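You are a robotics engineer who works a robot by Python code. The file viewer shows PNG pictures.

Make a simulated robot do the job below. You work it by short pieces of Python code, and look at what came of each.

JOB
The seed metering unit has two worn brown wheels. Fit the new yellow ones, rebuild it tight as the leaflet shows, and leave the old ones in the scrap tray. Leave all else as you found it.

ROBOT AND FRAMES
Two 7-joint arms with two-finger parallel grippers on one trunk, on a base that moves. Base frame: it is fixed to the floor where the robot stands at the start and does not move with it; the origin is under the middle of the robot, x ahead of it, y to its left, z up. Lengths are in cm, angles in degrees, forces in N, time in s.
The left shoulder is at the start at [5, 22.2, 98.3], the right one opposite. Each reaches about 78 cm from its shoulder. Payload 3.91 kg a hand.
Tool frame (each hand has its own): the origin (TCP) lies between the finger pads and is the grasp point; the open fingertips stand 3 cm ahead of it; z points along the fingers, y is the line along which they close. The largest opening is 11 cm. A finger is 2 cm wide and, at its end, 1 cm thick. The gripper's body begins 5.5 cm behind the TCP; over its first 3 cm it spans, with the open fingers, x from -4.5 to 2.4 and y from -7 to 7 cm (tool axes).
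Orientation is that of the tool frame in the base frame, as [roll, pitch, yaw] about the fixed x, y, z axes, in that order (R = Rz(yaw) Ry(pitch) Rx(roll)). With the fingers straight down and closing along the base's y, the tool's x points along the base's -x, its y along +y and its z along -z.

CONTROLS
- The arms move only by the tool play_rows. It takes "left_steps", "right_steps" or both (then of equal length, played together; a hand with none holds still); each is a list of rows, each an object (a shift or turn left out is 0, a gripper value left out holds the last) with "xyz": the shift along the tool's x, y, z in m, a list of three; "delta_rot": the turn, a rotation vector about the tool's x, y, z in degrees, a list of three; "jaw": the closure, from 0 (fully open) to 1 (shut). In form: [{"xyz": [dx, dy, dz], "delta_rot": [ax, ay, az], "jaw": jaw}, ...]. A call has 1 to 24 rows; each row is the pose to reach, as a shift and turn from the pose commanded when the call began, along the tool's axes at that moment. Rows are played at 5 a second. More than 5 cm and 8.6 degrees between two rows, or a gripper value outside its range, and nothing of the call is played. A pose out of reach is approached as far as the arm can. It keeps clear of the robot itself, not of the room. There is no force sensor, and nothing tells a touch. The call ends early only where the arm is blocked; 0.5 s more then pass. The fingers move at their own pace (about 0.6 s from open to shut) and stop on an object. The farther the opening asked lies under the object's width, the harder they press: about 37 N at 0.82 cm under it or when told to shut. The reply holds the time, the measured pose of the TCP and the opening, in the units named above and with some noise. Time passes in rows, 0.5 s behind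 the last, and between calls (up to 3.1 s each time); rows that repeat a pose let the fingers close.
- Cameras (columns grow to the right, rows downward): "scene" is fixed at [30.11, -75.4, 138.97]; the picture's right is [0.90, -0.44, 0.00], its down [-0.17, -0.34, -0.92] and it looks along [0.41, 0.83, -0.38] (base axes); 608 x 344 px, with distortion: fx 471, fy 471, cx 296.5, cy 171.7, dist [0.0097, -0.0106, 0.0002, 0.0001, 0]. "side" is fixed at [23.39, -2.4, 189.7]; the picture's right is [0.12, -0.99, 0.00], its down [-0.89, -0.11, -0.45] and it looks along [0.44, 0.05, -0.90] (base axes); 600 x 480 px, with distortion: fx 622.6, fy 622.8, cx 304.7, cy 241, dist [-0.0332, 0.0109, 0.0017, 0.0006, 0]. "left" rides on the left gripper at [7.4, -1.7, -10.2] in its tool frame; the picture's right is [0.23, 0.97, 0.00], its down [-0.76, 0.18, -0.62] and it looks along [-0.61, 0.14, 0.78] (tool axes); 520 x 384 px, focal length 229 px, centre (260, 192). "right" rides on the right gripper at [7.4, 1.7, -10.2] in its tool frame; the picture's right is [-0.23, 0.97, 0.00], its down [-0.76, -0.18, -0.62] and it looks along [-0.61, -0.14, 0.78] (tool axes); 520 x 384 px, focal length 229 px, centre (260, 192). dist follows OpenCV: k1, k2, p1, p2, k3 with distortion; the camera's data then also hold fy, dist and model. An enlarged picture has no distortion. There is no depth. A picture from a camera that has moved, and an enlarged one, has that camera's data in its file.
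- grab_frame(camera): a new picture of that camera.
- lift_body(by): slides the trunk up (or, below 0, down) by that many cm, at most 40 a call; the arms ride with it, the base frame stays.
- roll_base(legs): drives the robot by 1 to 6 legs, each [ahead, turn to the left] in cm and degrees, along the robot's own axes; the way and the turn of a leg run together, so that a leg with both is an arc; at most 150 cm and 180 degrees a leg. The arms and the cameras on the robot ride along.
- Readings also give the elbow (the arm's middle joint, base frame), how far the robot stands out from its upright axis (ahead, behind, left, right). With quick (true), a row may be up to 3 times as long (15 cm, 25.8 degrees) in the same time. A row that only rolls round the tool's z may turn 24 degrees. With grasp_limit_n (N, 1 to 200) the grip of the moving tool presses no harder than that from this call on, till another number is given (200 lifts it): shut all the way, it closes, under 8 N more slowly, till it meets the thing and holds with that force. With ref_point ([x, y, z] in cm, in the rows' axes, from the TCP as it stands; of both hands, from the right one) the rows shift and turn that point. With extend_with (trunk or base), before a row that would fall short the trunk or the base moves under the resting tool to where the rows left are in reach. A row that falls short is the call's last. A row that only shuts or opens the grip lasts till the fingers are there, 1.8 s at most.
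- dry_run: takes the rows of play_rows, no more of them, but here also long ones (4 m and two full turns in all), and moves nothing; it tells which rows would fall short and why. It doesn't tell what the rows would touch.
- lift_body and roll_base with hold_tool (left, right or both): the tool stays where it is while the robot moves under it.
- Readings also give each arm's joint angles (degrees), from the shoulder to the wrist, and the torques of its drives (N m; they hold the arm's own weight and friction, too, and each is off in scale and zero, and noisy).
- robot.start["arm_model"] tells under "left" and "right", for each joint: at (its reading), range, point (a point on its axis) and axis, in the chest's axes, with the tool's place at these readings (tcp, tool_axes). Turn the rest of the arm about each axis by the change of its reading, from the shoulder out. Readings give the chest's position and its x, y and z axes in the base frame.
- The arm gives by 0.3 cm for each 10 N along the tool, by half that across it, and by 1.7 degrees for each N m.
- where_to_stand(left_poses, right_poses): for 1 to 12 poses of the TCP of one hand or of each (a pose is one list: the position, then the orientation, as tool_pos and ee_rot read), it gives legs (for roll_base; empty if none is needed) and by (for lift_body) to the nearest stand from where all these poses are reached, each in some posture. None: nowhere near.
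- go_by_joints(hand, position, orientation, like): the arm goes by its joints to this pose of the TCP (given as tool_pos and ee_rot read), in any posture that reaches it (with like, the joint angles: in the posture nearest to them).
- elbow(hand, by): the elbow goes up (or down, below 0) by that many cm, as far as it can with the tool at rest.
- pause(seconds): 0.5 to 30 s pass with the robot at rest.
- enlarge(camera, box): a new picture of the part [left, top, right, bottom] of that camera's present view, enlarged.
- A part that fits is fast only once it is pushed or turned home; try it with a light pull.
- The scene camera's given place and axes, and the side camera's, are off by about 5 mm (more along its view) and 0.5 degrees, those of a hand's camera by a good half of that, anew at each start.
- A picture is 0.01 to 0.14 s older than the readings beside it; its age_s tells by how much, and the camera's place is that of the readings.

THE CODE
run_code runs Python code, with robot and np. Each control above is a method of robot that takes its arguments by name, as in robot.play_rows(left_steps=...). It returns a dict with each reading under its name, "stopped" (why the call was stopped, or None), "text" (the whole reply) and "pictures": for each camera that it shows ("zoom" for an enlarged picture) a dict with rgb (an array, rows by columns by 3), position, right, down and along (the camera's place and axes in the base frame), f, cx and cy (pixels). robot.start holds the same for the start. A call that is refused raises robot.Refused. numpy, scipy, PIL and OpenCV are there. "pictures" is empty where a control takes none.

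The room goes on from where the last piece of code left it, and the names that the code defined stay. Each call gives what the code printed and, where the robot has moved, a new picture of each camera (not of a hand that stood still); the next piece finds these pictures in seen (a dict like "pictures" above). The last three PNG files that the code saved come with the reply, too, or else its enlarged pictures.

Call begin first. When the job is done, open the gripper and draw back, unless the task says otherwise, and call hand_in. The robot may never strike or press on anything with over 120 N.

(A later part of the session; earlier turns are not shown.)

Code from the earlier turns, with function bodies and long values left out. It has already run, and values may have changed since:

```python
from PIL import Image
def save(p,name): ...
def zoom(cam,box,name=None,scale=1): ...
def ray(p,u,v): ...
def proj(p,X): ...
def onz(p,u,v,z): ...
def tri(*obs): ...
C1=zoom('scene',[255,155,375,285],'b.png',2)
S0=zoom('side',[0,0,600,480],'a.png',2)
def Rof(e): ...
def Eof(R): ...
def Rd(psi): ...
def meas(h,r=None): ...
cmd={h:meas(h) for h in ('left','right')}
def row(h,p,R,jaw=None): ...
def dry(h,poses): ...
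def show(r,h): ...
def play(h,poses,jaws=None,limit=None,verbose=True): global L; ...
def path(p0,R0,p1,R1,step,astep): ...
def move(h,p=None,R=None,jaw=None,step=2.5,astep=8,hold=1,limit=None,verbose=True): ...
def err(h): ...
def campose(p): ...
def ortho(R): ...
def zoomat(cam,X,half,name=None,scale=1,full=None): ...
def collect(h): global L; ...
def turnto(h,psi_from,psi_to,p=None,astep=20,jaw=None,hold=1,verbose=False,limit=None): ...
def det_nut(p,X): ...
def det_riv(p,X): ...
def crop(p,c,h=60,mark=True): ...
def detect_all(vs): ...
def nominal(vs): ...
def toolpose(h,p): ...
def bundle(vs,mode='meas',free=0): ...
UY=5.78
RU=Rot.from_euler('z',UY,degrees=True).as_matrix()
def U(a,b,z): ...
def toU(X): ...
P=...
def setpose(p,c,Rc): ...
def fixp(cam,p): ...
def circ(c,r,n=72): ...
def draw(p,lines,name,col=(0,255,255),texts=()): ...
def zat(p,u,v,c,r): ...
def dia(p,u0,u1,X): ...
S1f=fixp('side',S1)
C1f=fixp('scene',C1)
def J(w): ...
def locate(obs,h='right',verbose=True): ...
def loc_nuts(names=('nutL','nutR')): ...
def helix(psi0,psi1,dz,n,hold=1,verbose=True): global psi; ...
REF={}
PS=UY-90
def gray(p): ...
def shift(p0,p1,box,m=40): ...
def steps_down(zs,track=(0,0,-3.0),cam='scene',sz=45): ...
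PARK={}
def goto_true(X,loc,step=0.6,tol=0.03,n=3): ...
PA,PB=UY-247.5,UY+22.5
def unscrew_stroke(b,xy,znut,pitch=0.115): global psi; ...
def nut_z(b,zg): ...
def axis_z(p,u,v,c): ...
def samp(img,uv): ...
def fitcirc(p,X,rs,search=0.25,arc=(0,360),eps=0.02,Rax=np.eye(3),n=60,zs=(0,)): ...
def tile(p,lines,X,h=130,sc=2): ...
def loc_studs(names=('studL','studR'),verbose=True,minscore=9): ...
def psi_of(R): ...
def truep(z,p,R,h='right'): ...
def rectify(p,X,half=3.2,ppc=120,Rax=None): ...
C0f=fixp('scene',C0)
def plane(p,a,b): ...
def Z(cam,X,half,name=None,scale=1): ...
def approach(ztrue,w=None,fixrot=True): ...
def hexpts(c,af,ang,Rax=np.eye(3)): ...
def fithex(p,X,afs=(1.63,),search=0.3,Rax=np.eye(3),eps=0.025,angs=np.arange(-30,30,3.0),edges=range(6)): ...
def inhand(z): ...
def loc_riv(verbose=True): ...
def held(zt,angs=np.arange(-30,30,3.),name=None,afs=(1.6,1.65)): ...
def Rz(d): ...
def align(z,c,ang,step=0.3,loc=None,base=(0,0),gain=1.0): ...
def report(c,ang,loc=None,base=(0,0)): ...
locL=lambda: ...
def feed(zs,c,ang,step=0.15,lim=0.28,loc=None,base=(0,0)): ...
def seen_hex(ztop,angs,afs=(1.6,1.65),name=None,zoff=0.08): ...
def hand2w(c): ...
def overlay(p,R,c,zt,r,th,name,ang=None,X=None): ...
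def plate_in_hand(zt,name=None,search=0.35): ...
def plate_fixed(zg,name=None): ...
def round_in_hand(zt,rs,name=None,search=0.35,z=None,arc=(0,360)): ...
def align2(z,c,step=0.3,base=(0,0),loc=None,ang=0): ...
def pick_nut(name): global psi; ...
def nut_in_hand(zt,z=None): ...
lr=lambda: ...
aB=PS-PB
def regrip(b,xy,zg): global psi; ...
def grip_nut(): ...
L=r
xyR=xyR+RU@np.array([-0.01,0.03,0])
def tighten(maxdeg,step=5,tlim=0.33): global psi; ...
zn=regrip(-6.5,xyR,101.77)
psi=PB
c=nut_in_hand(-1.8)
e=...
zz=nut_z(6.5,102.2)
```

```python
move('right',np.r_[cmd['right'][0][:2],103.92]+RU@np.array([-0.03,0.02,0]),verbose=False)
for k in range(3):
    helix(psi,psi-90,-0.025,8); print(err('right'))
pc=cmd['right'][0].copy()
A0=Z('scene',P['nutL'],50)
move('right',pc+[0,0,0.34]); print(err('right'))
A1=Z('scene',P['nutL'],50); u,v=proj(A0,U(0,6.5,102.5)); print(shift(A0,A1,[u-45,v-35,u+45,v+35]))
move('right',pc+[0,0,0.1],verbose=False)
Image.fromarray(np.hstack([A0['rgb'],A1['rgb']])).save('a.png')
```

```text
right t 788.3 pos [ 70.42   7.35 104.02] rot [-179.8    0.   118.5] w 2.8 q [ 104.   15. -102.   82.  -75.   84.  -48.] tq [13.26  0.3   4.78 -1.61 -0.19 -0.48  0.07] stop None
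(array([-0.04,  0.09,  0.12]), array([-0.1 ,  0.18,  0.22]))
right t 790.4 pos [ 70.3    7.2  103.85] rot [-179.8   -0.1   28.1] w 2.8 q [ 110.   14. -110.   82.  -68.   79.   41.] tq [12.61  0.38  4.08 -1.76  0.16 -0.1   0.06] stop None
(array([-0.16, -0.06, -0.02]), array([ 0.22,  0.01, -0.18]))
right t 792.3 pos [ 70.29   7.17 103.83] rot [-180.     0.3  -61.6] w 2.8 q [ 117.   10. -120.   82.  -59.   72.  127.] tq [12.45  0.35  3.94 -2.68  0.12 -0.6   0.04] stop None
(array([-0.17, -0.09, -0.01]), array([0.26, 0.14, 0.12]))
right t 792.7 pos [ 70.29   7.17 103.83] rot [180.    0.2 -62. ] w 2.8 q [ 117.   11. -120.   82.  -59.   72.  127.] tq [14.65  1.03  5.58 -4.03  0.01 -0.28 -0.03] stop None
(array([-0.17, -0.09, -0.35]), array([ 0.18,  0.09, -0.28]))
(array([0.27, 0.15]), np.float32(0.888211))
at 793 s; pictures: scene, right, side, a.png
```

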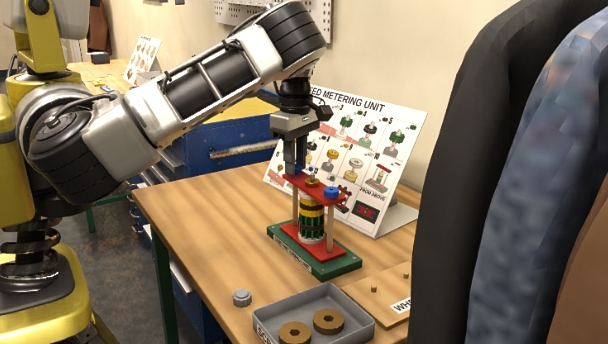

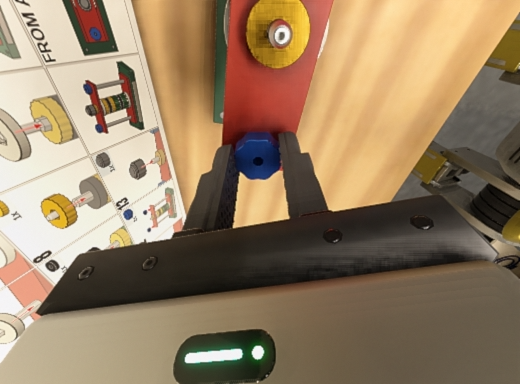

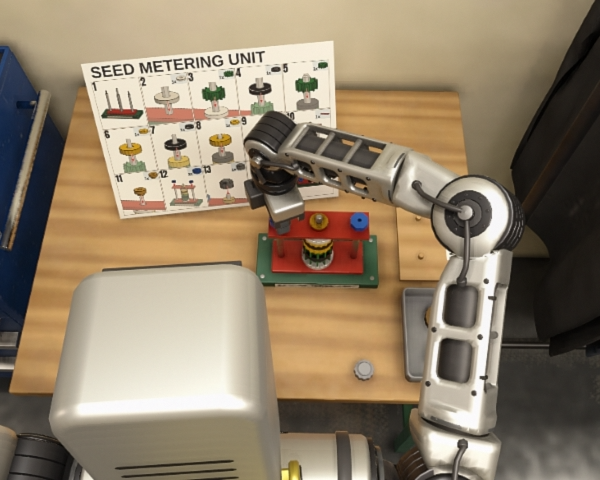

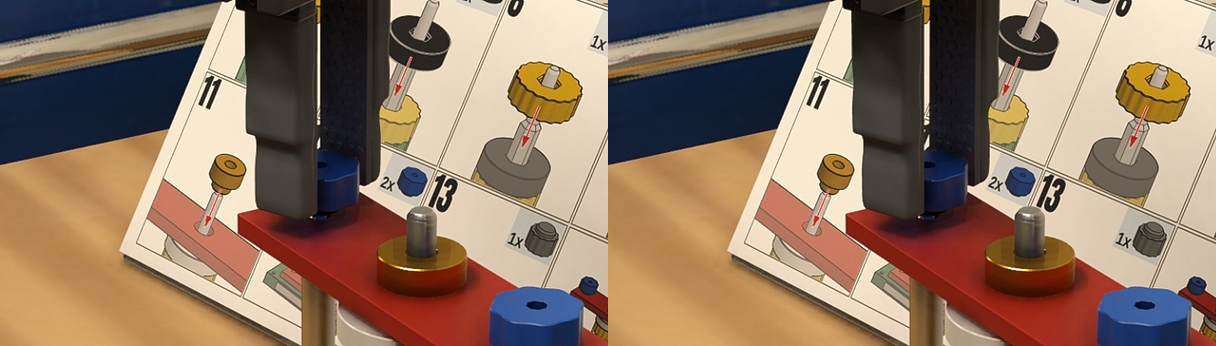

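```python
xyL=cmd['right'][0].copy()
zn=regrip(6.5,xyL,102.09)
assert 102.05<zn<102.12
for i in range(3):
    grip_nut()
    helix(psi,PA,-0.09,16,verbose=False); print(err('right'),L['right_joint torques'])
    zn=regrip(6.5,xyL,zn-0.075); assert zn==zn
grip_nut()
helix(psi,psi-180,-0.055,12)
zn=regrip(6.5,xyL,zn-0.05)
grip_nut()
helix(psi,psi-45,-0.012,5)
lg=tighten(200,tlim=0.285)
```

```text
nut top (102.086, -0.017)
w 2.81
(array([-0.24,  0.14,  0.08]), array([ 0.17,  0.32, -0.28])) [13.89, 1.27, 4.18, -3.38, -0.12, 0.06, 0.06]
nut top (102.011, 0.002)
w 2.82
(array([-0.27,  0.11, -0.02]), array([0.3 , 0.28, 0.02])) [13.78, 1.29, 4.19, -3.63, -0.22, -0.29, 0.07]
nut top (101.937, 0.009)
w 2.83
(array([-0.21,  0.01,  0.14]), array([-0.1 ,  0.4 ,  0.02])) [12.87, 2.14, 3.42, -3.12, -0.09, 0.12, 0.07]
nut top (101.86, -0.016)
w 2.82
right t 829.8 pos [ 70.23   7.31 103.63] rot [179.7   0.2  28. ] w 2.82 q [ 108.   14. -108.   82.  -70.   80.   42.] tq [14.3   0.27  5.47 -2.25 -0.04 -0.67  0.05] stop None
nut top (101.809, -0.002)
w 2.83
right t 836.0 pos [ 70.37   7.18 103.55] rot [179.9  -0.1 163.2] w 2.83 q [102.  15. -99.  82. -77.  86. -92.] tq [12.53  0.17  4.53 -0.7   0.42 -0.24  0.03] stop None
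[(5, 0.04, 0.12, 2.83), (10, 0.02, -0.08, 2.83), (15, 0.02, 0.02, 2.83), (20, 0.06, -0.28, 2.83), (25, 0.06, 0.12, 2.83), (30, 0.04, -0.18, 2.83), (35, 0.06, -0.38, 2.83), (40, 0.07, -0.28, 2.83), (45, 0.05, 0.12, 2.83), (50, 0.03, 0.22, 2.83), (55, 0.06, -0.18, 2.83), (60, 0.05, -0.08, 2.83), (65, 0.05, 0.12, 2.83), (70, 0.03, 0.02, 2.83), (75, 0.04, 0.12, 2.83), (80, 0.01, 0.12, 2.83), (85, 0.07, 0.02, 2.83), (90, 0.06, -0.28, 2.83), (95, 0.06, -0.28, 2.83), (100, 0.09, 0.02, 2.83), (105, 0.11, 0.12, 2.83), (110, 0.12, 0.02, 2.83), (115, 0.13, -0.08, 2.83), (120, 0.15, 0.22, 2.83), (125, 0.11, 0.32, 2.83), (130, 0.12, 0.32, 2.83), (135, 0.19, 0.22, 2.83), (140, 0.16, 0.62, 2.83), (145, 0.17, 0.42, 2.83), (150, 0.19, 0.62, 2.83), (155, 0.18, 0.82, 2.83), (160, 0.24, 0.42, 2.83), (165, 0.2, 0.52, 2.83), (170, 0.23, 0.42, 2.83), (175, 0.24, 0.52, 2.83), (180, 0.28, 0.82, 2.84), (185, 0.29, 0.72, 2.84)]
at 861 s; pictures: scene, right, side, 1707_zoom.png, 1713_zoom.png, 1719_zoom.png
```

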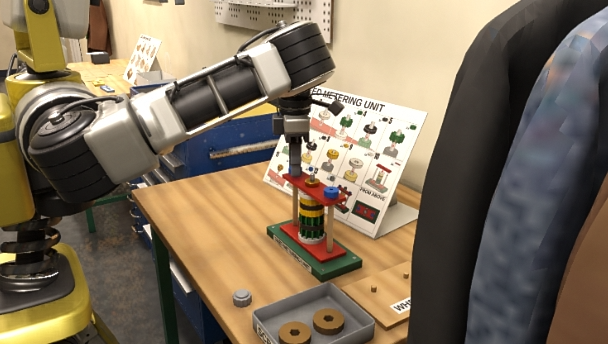

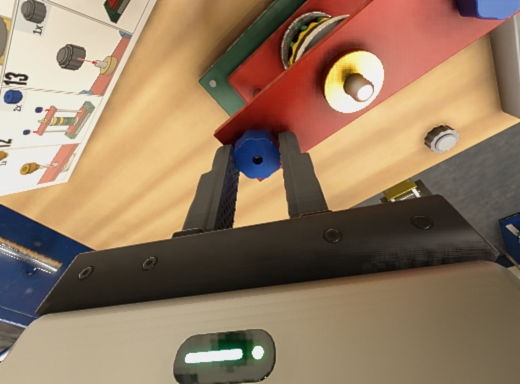

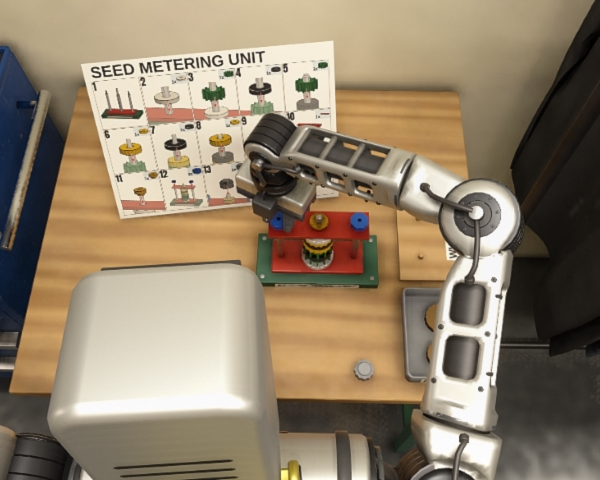

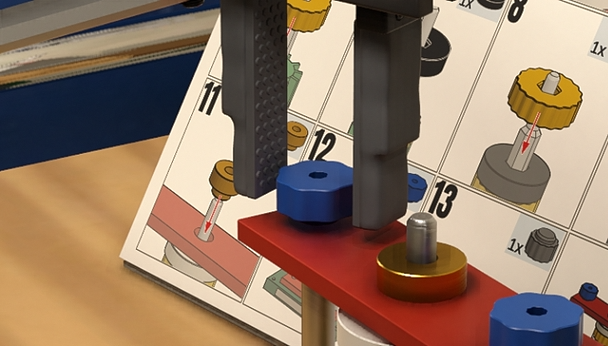

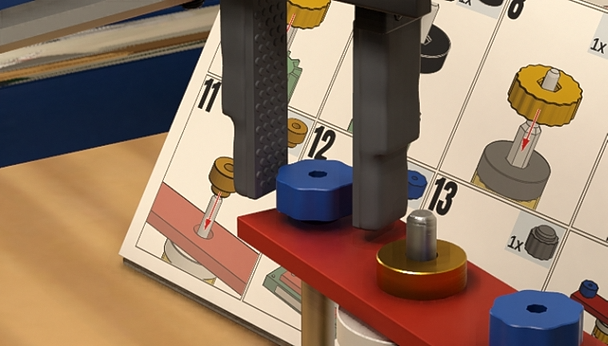

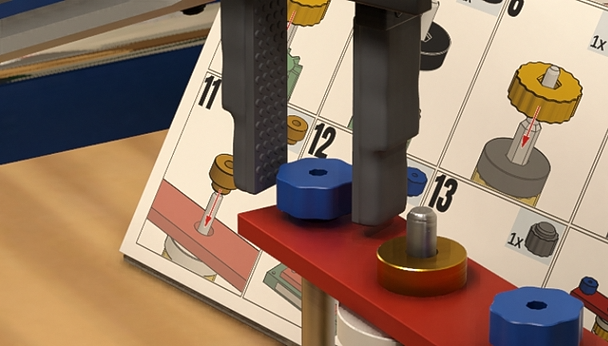

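```python
zn=regrip(6.5,xyL,101.77); P['nutL']=U(0,6.5,zn); print(nut_z(-6.5,101.77))
move('right',np.r_[cmd['right'][0][:2],108],step=1,verbose=False)
turnto('right',psi,PS); psi=PS
pk=PARK['cap'][0]
move('right',np.r_[cmd['right'][0][:2],109],step=2,verbose=False)
move('right',np.r_[pk[:2],109],Rd(PS),step=2.5,jaw=J(4.9),verbose=False)
move('right',np.r_[pk[:2],93],step=2.0,hold=1,verbose=False)
move('right',np.r_[pk[:2],90.3],step=0.7,hold=2)
print('reference'); round_in_hand(-1.13,np.arange(.86,1.06,.02),'b.png',z=REF['cap'])
c,r=round_in_hand(87.0-90.4,np.arange(.86,1.06,.02),'a.png')
```

```text
nut top (101.753, 0.003)
(101.761, 0.001)
right t 874.3 pos [51.69 -9.25 90.29] rot [-179.8    0.    96.1] w 4.93 q [  95.   51. -120.  138. -108.   71.   -1.] tq [ 7.94  0.05  3.77  1.48  0.16 -0.02  0.01] stop None
reference
circle [-0.018, -0.102, -1.13] r 1.004 score 5.7 w 4.93
Traceback (most recent call last):
  File "code94", line 9, in <module>
    print('reference'); round_in_hand(-1.13,np.arange(.86,1.06,.02),'b.png',z=REF['cap'])
                        ~~~~~~~~~~~~~^^^^^^^^^^^^^^^^^^^^^^^^^^^^^^^^^^^^^^^^^^^^^^^^^^^^
  File "code81", line 11, in round_in_hand
    if name: Image.fromarray(np.hstack([tile(z,[circ(c,r)],c,h=192,sc=1.5 if r<1 else 1),z['rgb']])).save(name)
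                             ~~~~~~~~~^^^^^^^^^^^^^^^^^^^^^^^^^^^^^^^^^^^^^^^^^^^^^^^^^^^^^^^^^^^^^
ValueError: all the input array dimensions except for the concatenation axis must match exactly, but along dimension 0, the array at index 0 has size 384 and the array at index 1 has size 576
at 874 s; pictures: scene, right, side, 1763_zoom.png, 1764_zoom.png
```

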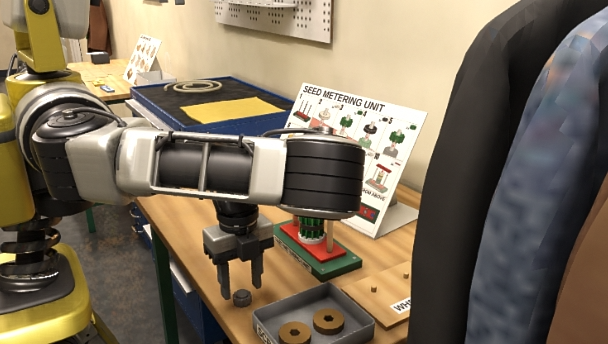

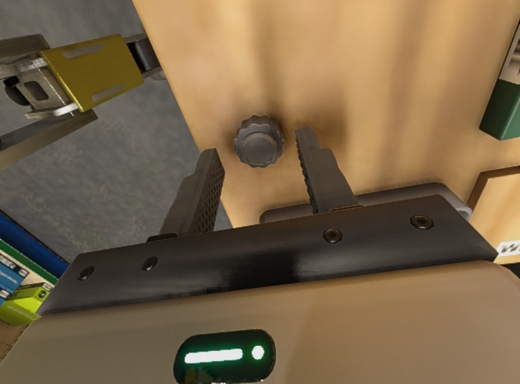

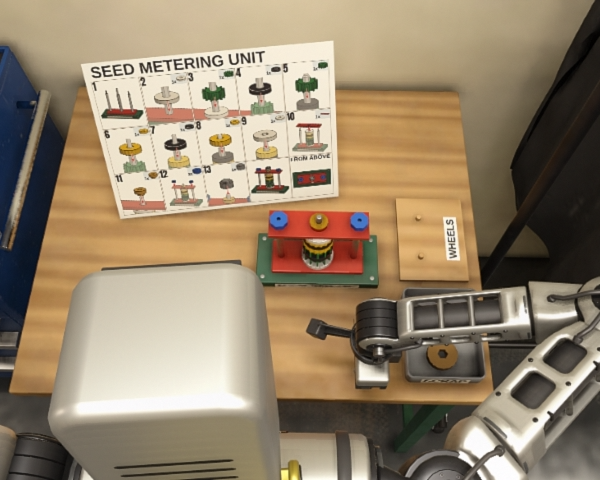

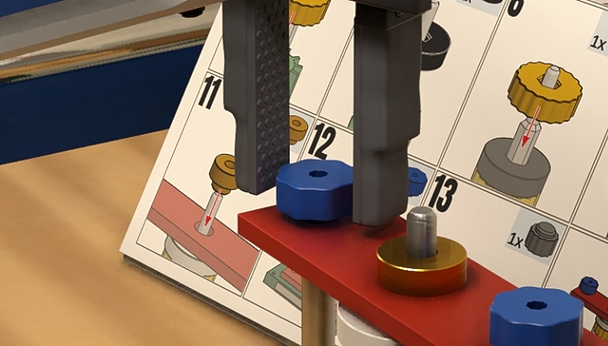

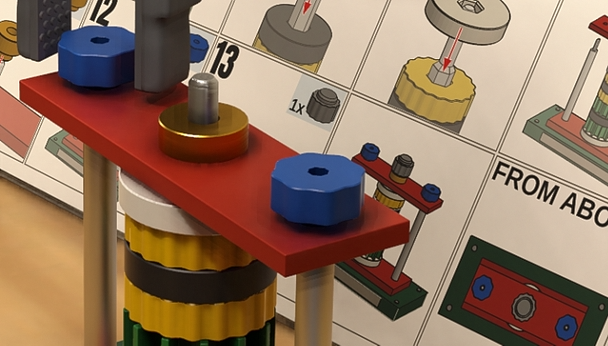

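```python
def cap_in_hand(zt,z=None,name=None):
    z=inhand(z or zoom('right',[214,118,302,195]))
    c,r,s=fitcirc(z,[0,0,zt],np.arange(.94,1.04,.02),search=0.35); print('cap',c.round(3).tolist(),'r %.3f score %.1f'%(r,s))
    if name: Image.fromarray(tile(z,[circ(c,r)],c,h=260,sc=1.5)).save(name)
    return c
cap_in_hand(-0.97,REF['cap'],'c.png')
c=cap_in_hand(87.15-90.38,name='b.png'); assert np.linalg.norm(c[:2])<0.4
move('right',np.r_[(cmd['right'][0]+hand2w(c))[:2],88.07],step=0.5,hold=2,verbose=False)
move('right',jaw=J(3.8),hold=1,verbose=False)
move('right',jaw=1,hold=6,limit=200)
cap_in_hand(-1.0)
move('right',cmd['right'][0]+[0,0,2.0],step=0.4,hold=1,verbose=False)
move('right',np.r_[cmd['right'][0][:2],109.5],step=2,verbose=False)
turnto('right',psi,UY,p=U(0.17,0.07,109.5)); psi=UY
move('right',U(0.17,0.07,106.7),step=0.7,hold=2)
c=cap_in_hand(-1.0,name='b.png'); p,R=loc_nuts()
A=overlay(p,R,c,-1.6,1.65,1.55,'a.png',X=U(0,0,103))
```

```text
cap [0.006, -0.002, -0.97] r 0.992 score 5.7
cap [0.05, -0.05, -3.23] r 0.996 score 4.1
right t 878.4 pos [51.75 -9.34 88.12] rot [-179.8   -0.1   96.1] w 3.24 q [  92.   50. -123.  136. -112.   68.   -0.] tq [ 7.92  0.08  3.65  1.6   0.14 -0.03 -0.01] stop None
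cap [0.006, 0.014, -1.0] r 0.992 score 5.9
right t 886.4 pos [ 70.81   0.79 106.74] rot [-179.7    0.  -174.1] w 3.24 q [ 104.   26.  -96.   89.  -78.   91. -118.] tq [12.68  0.73  5.35 -1.49  0.08 -0.07 -0.05] stop None
cap [0.006, 0.018, -1.0] r 0.992 score 5.5
true U [-0.113, 0.036, 106.726] true-cmd [-0.278, -0.062, 0.026] rot [-0.28 -0.01 -0.02] res [0.0, 0.002, -0.0, -0.002]
at 886 s; pictures: scene, right, side, c.png, b.png, a.png
```

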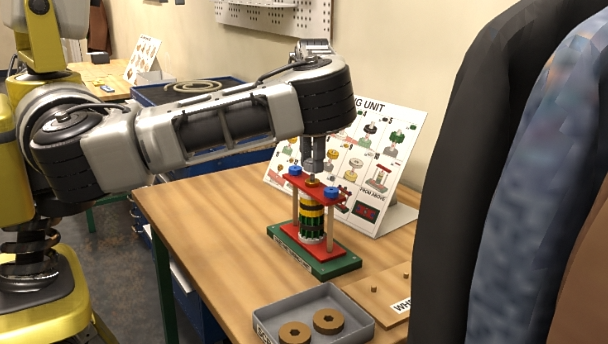

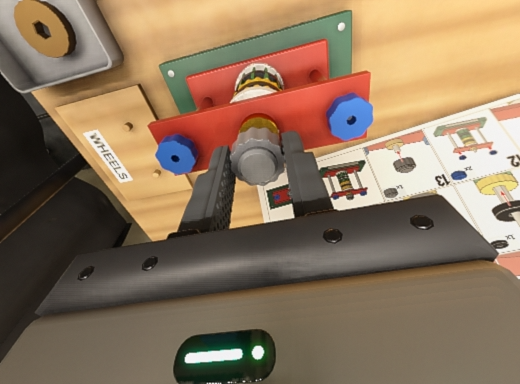

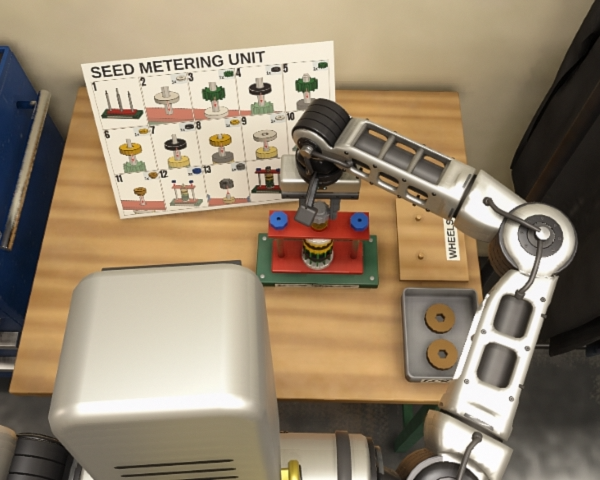

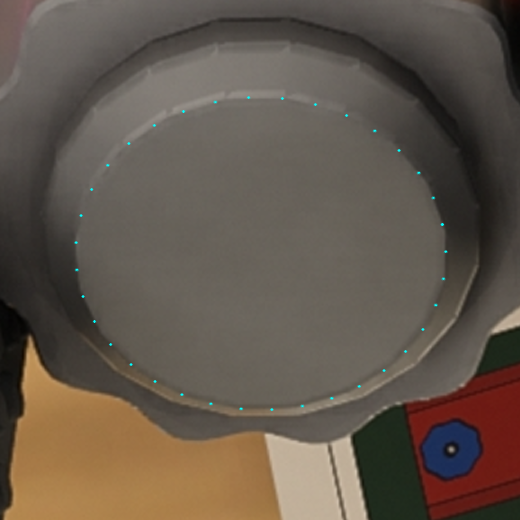

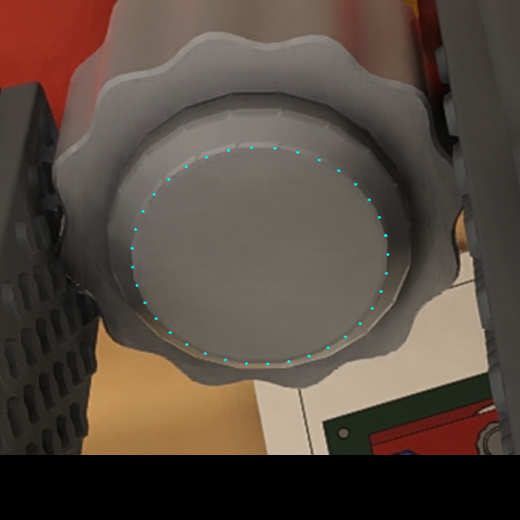

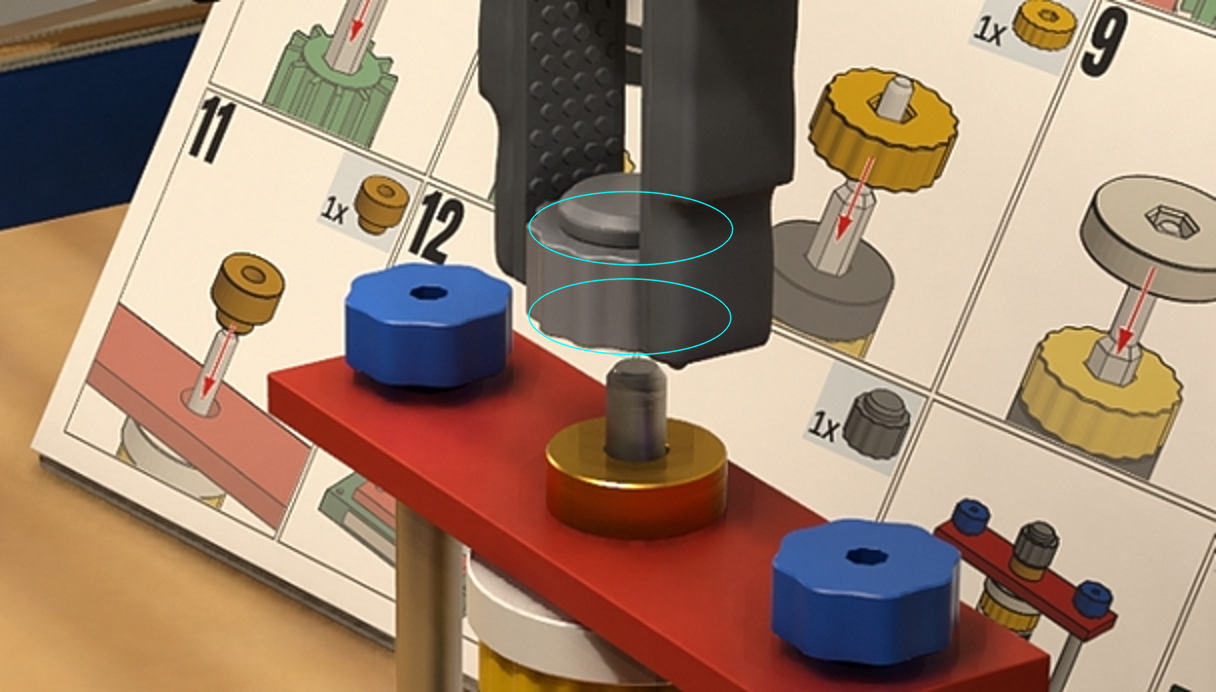

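```python
def ln():
    obs=[]; full=robot.grab_frame(camera='right')['pictures']['right']
    for f in ('nutL','nutR'):
        z=zoomat('right',P[f],44,full=full)
        if z is None: continue
        cc=det_nut(z,P[f])
        if cc is not None and np.linalg.norm(cc-proj(fixp('right',z),P[f]))<45: obs.append((z,cc,P[f]))
    return locate(obs,verbose=False)
aC=PS-UY
p,R,e=align2(106.05,c,step=0.2,loc=ln,ang=aC)
if np.linalg.norm(e[:2])>0.07:
    move('right',cmd['right'][0]-RU@np.r_[e[:2]*0.5,0.05],verbose=False); p,R,e=report(c,aC,ln)
ok=feed([105.75,105.5,105.25,105.0,104.75],c,aC,loc=ln,lim=0.3)
A=Z('scene',U(0,0,101),50,'a.png',2)
```

```text
tool z 106.21 (cmd 106.05) part offset 0.162 -0.048 rot err [-0.3  -0.    0.02] tq [13.02  0.25  5.55 -1.12  0.15  0.    0.02]
tool z 106.17 (cmd 106.00) part offset 0.058 0.029 rot err [-0.31  0.01 -0.03] tq [12.8   0.67  5.33 -0.99  0.09 -0.08  0.03]
tool z 105.97 (cmd 105.75) part offset 0.041 0.031 rot err [-0.28  0.   -0.01] tq [12.79  0.31  5.38 -1.06  0.11 -0.05  0.02]
tool z 105.67 (cmd 105.50) part offset 0.044 0.038 rot err [-0.29  0.02  0.  ] tq [13.08  0.51  5.49 -0.96  0.16  0.    0.01]
tool z 105.48 (cmd 105.25) part offset 0.011 -0.006 rot err [-0.31  0.1   0.01] tq [12.39  1.06  5.13 -1.38 -0.26 -0.2  -0.06]
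tool z 105.31 (cmd 105.00) part offset 0.012 -0.006 rot err [-0.24 -0.   -0.01] tq [11.68  0.65  4.28 -0.91 -0.08 -0.18  0.03]
BINDS
at 891 s; pictures: scene, right, side, a.png
```

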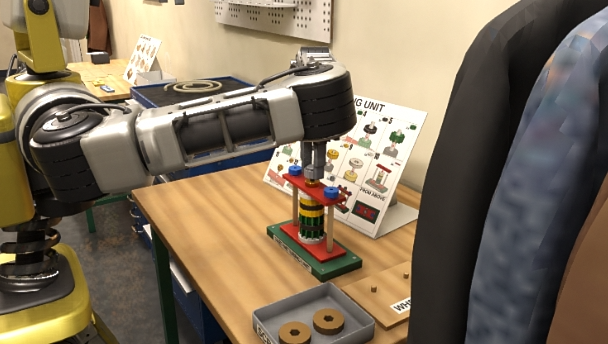

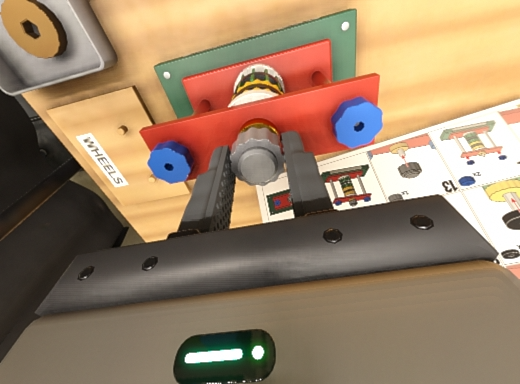

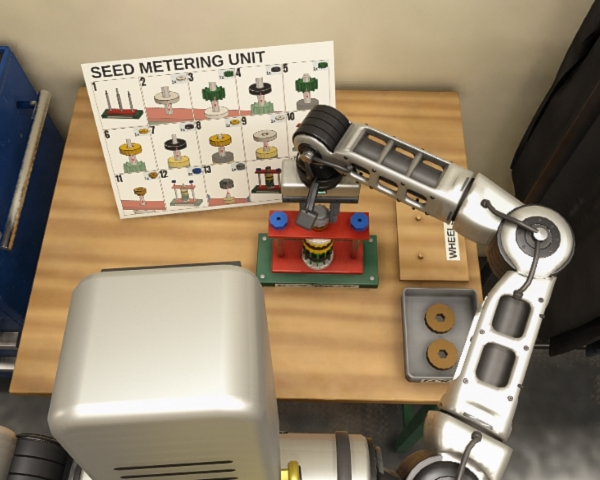

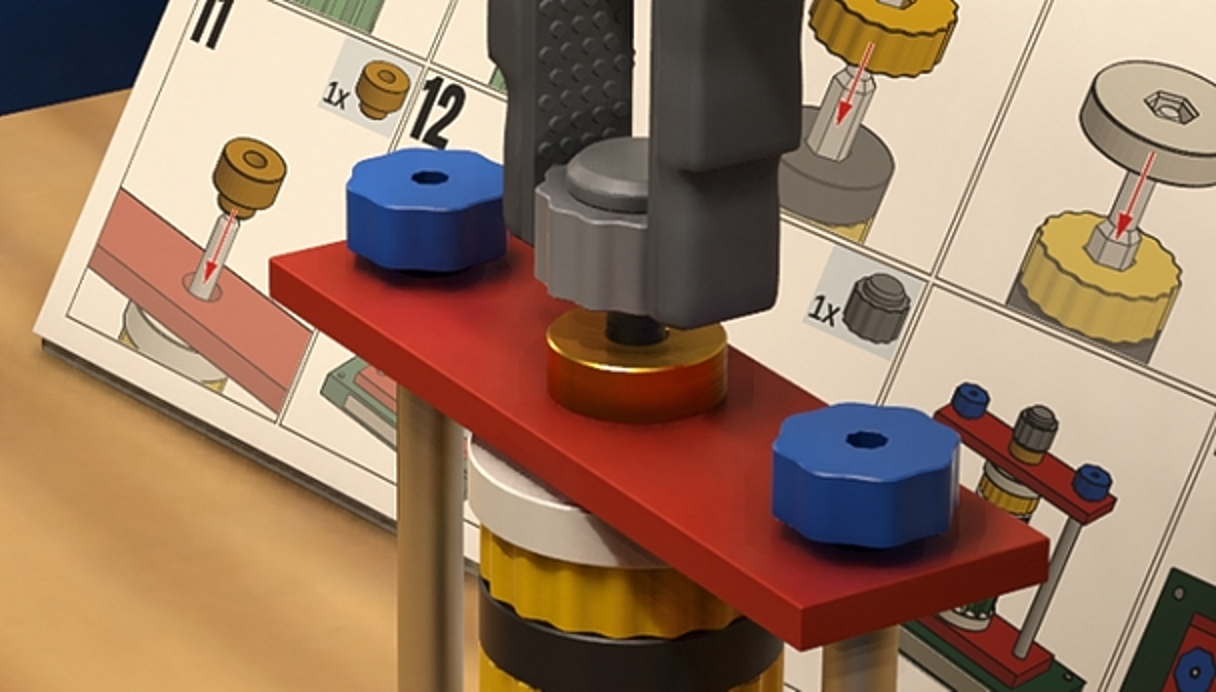

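```python
helix(psi,psi-90,-0.55,12); print(err('right'))
helix(psi,psi-90,-0.35,12); p,R=loc_nuts()
for k in range(2):
    helix(psi,psi+(15 if k==0 else -15),-0.2,4); p,R=loc_nuts()
A=Z('scene',U(0,0,101),50,None,2)
draw(A,[circ(U(0,0,101.3),1.62)[36:]],'a.png')
```

```text
right t 894.2 pos [ 71.01   0.7  104.76] rot [-179.8   -0.1   95.6] w 3.24 q [ 106.   26. -103.   89.  -75.   85.  -29.] tq [11.2   0.68  3.5  -1.28 -0.22 -0.27  0.06] stop None
(array([-0.08, -0.07,  0.31]), array([ 0.08,  0.21, -0.18]))
right t 896.9 pos [ 70.89   0.69 104.41] rot [-179.9   -0.1    5.8] w 3.24 q [ 110.   25. -110.   89.  -71.   80.   60.] tq [12.08  0.24  3.6  -1.87 -0.31 -0.04  0.05] stop None
true U [-0.027, -0.041, 104.411] true-cmd [-0.236, -0.133, 0.311] rot [ 0.51 -0.01  0.72] res [0.005, 0.024, -0.005, -0.024]
right t 898.1 pos [ 70.94   0.73 104.24] rot [-179.9    0.1   20.1] w 3.24 q [ 110.   25. -109.   89.  -71.   80.   45.] tq [10.87  0.25  3.6  -0.94  0.09 -0.16 -0.05] stop None
true U [-0.015, 0.009, 104.315] true-cmd [-0.229, -0.082, 0.415] rot [ 0.01  0.1  -0.65] res [-0.001, -0.001, 0.001, 0.001]
right t 899.3 pos [ 70.93   0.73 104.21] rot [-179.9   -0.1    5.9] w 3.24 q [ 111.   25. -110.   89.  -71.   79.   59.] tq [ 9.59 -0.16  2.25 -1.39 -0.22 -0.31  0.11] stop None
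true U [-0.025, -0.018, 104.276] true-cmd [-0.236, -0.111, 0.576] rot [ 0.33 -0.02  0.47] res [0.002, 0.012, -0.002, -0.012]
at 899 s; pictures: scene, right, side, a.png
```

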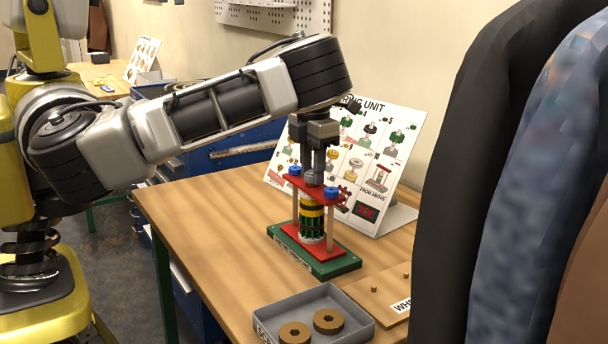

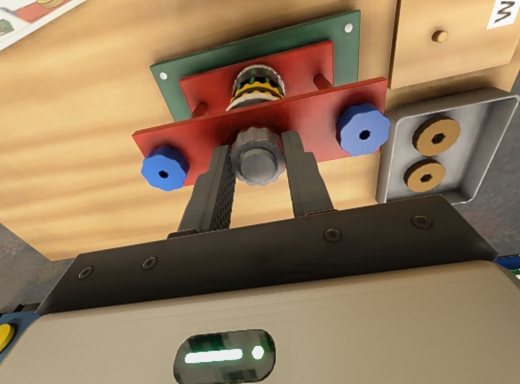

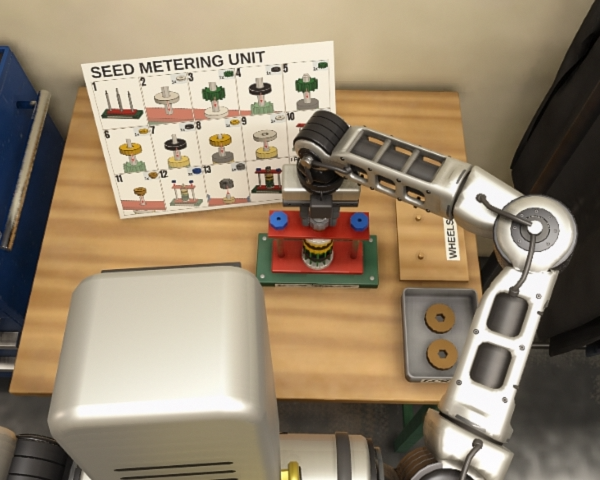

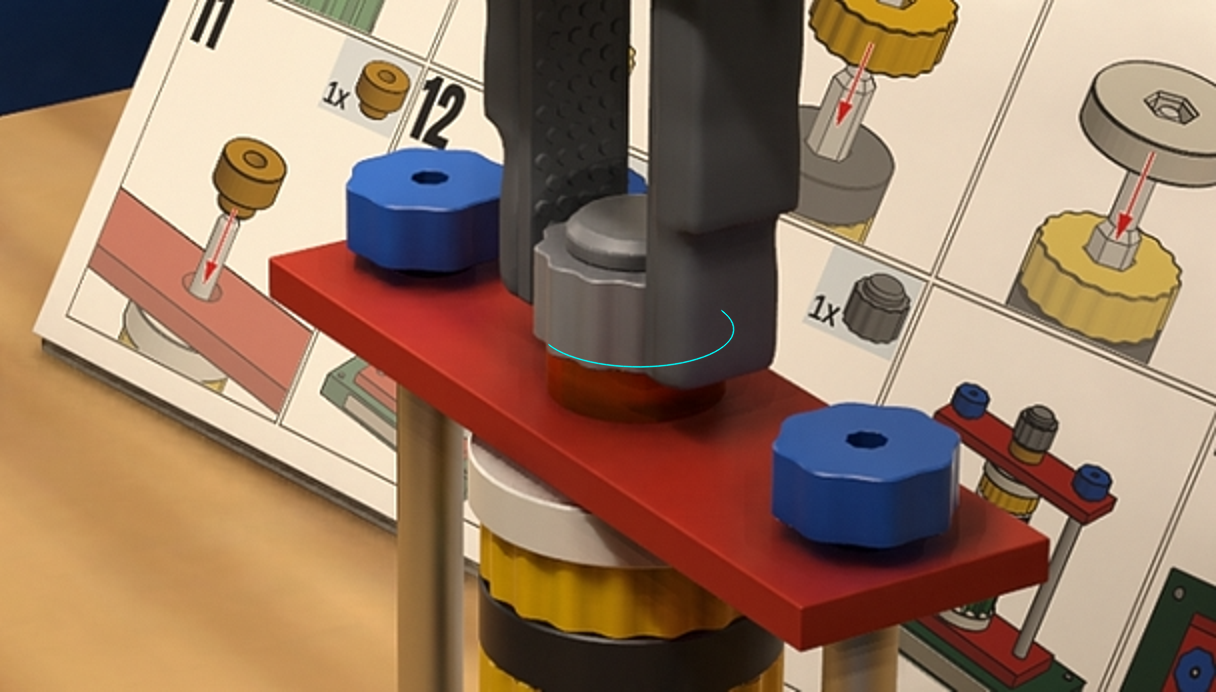

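```python
move('right',np.r_[cmd['right'][0][:2],104.15],step=0.15,verbose=False); p0,R=loc_nuts()
move('right',np.r_[cmd['right'][0][:2],104.36],step=0.15,hold=2); p1,R=loc_nuts()
move('right',np.r_[cmd['right'][0][:2],104.12],step=0.15,verbose=False)
move('right',jaw=J(5.0),hold=3,verbose=False)
move('right',np.r_[cmd['right'][0][:2],108],step=1,verbose=False)
move('right',np.r_[cmd['right'][0][:2],116],step=2,verbose=False)
Cn=zoom('scene',[255,155,375,285],None,2)
Image.fromarray(np.hstack([C1['rgb'][30:480,400:800],Cn['rgb'][30:480,400:800]])).resize((1600,900),Image.BICUBIC).save('a.png')
print('cap shift px',shift(C1,Cn,[555,66,635,130]),'bush',shift(C1,Cn,[550,155,640,180]),'nutL',shift(C1,Cn,[485,58,520,76]),'nutR',shift(C1,Cn,[675,172,715,192]),'px/cm',proj(C1f,U(0,0,102))-proj(C1f,U(0,0,103)))
```

```text
true U [-0.015, 0.006, 104.285] true-cmd [-0.229, -0.086, 0.135] rot [0.13 0.04 0.07] res [-0.0, 0.0, 0.0, -0.0]
right t 901.0 pos [ 70.94   0.73 104.21] rot [-179.9    0.1    5.9] w 3.24 q [ 111.   25. -110.   90.  -71.   80.   59.] tq [14.34  1.2   5.61 -2.96 -0.35  0.21 -0.02] stop None
true U [-0.01, 0.006, 104.283] true-cmd [-0.224, -0.085, -0.077] rot [0.12 0.15 0.11] res [-0.0, -0.001, 0.0, 0.001]
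cap shift px (array([-0.61,  3.16]), np.float32(0.8292497)) bush (array([ 1.23, -0.11]), np.float32(0.9640235)) nutL (array([-0.09,  0.19]), np.float32(0.9864795)) nutR (array([-0.05,  0.15]), np.float32(0.9920653)) px/cm [-0.34 24.57]
at 906 s; pictures: scene, right, side, a.png
```

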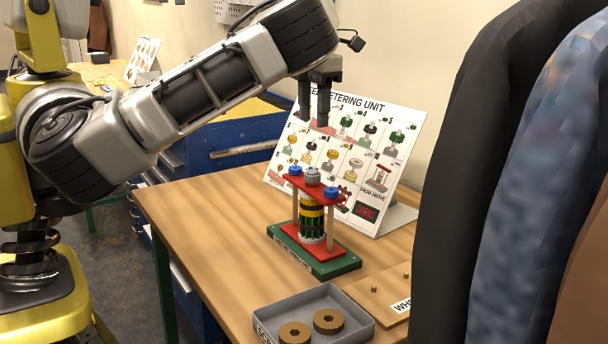

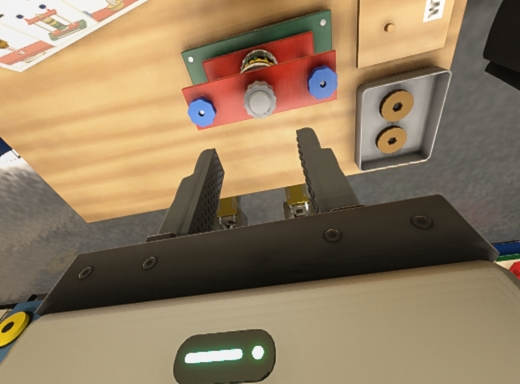

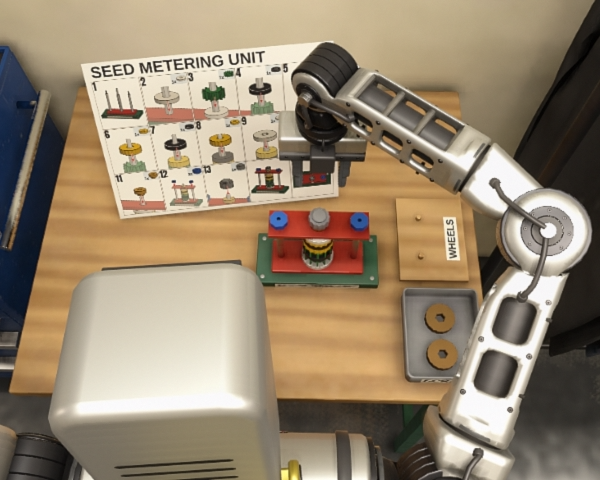

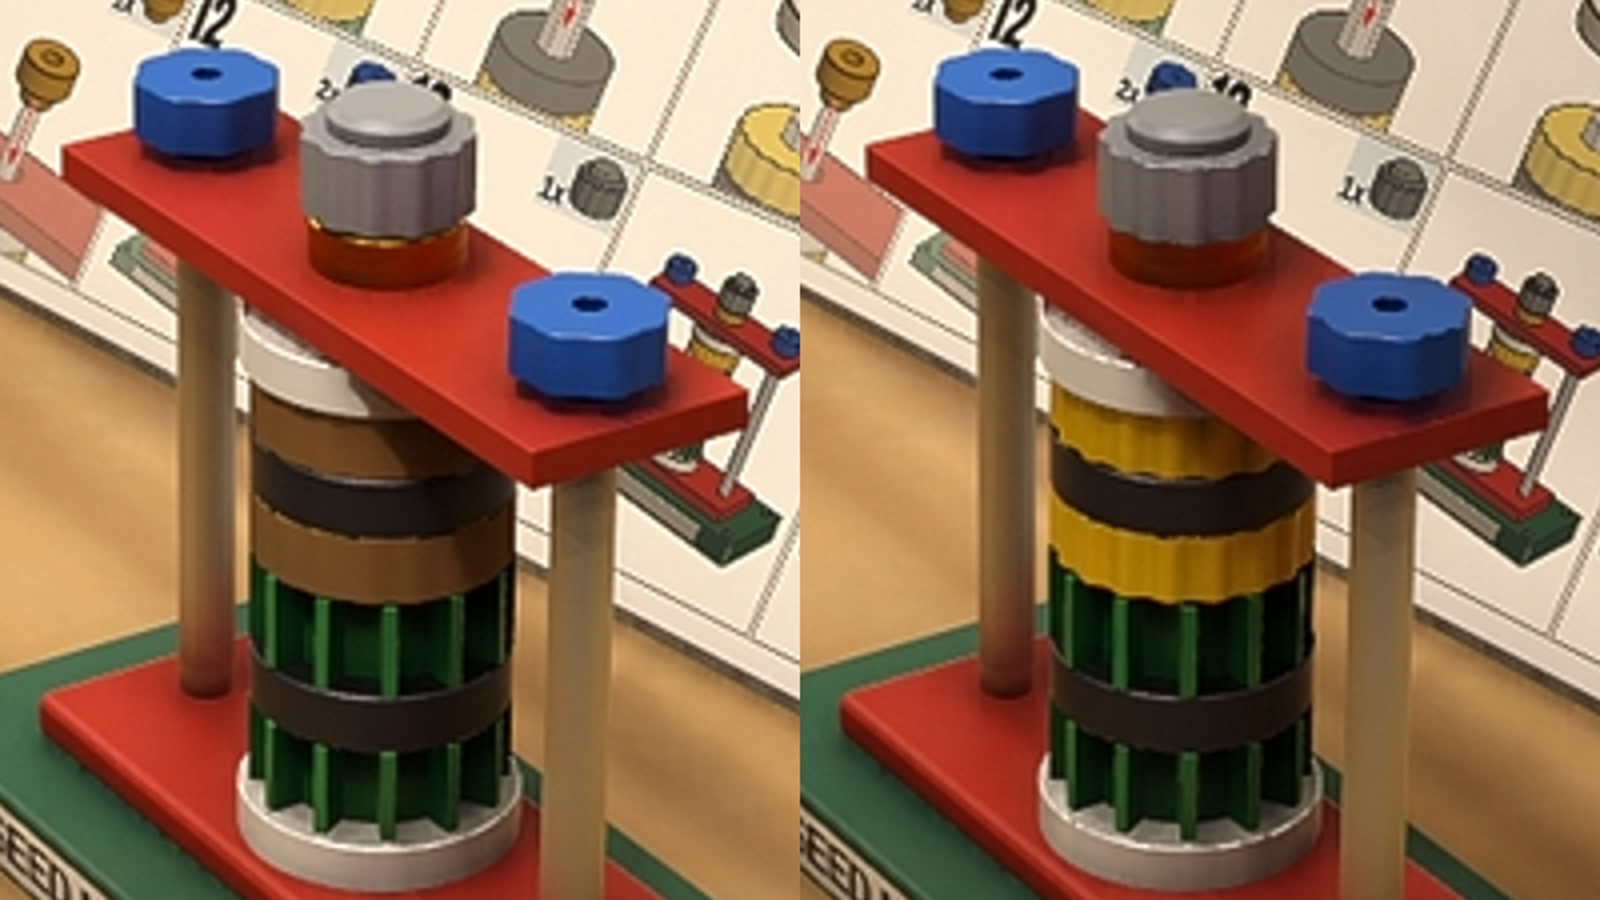

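```python
full=zoom('scene',[0,0,608,344])
A=fixp('scene',zoomat('scene',U(0,0,99),50,'a.png',2.5,full=full))
print(proj(A,U(0,0,99)),proj(A,U(0,0,102))-proj(A,U(0,0,103)))
print('top',shift(C1,Cn,[572,66,618,98]))
```

```text
[792.21 414.96] [-0.96 70.05]
top (array([-1.  ,  3.16]), np.float32(0.80913126))
at 906 s; pictures: a.png
```

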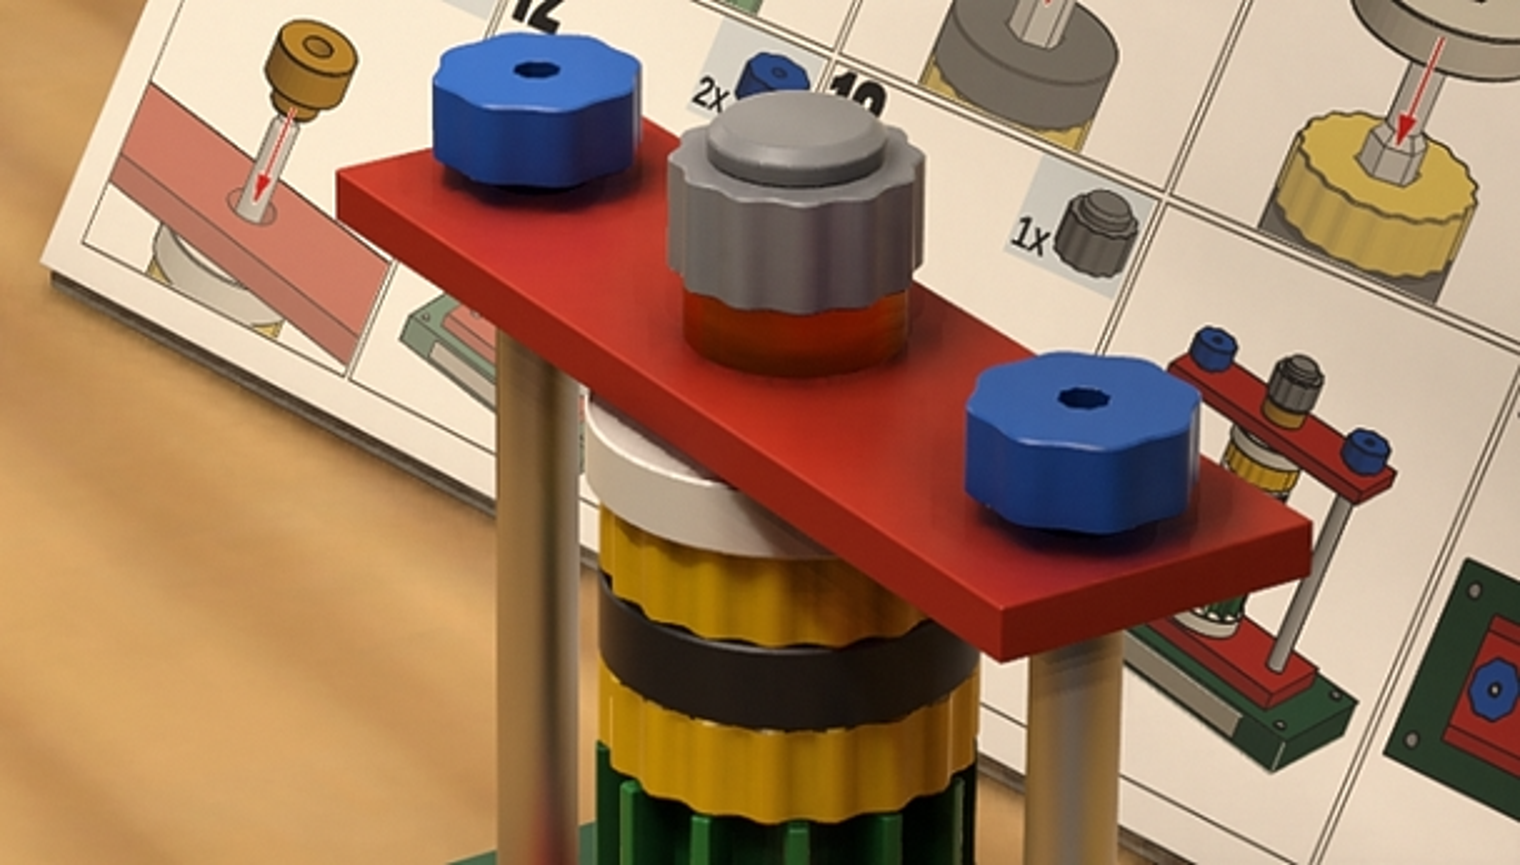

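```python
turnto('right',psi,UY); psi=UY
move('right',[79,7,112],step=2,jaw=J(8),verbose=False)
move('right',[80,7.5,106],step=1.5,hold=2)
a0=fixp('side',S0); Lp=[tri((a0,667,86),(C0f,854,224))[0],tri((a0,166,130),(C0f,606,166))[0],tri((S1f,748,110),(C1f,923,444))[0]]
n=np.cross(Lp[1]-Lp[0],Lp[2]-Lp[0]); n/=np.linalg.norm(n)
o,d=ray(a0,541,343); X=o+d*((Lp[0]-o)@n)/(d@n); print(X)
z=Z('right',X,44)
ex=(Lp[0]-Lp[1])/np.linalg.norm(Lp[0]-Lp[1]); ey=np.cross(n,ex); ey*=np.sign(ey[2])
Image.fromarray(rectify(z,X-ey*0.5,half=2.2,ppc=220,Rax=np.stack([ey,-ex,n],1))).save('a.png')
```

```text
right t 911.1 pos [ 79.91   7.54 106.11] rot [ 180.     0.  -174.2] w 8.02 q [  98.    3.  -91.   46.  -84.   95. -137.] tq [14.97  1.14  3.67 -0.49  0.09 -0.09  0.05] stop None
[85.61 11.36 91.63]
at 911 s; pictures: scene, right, side, a.png
```

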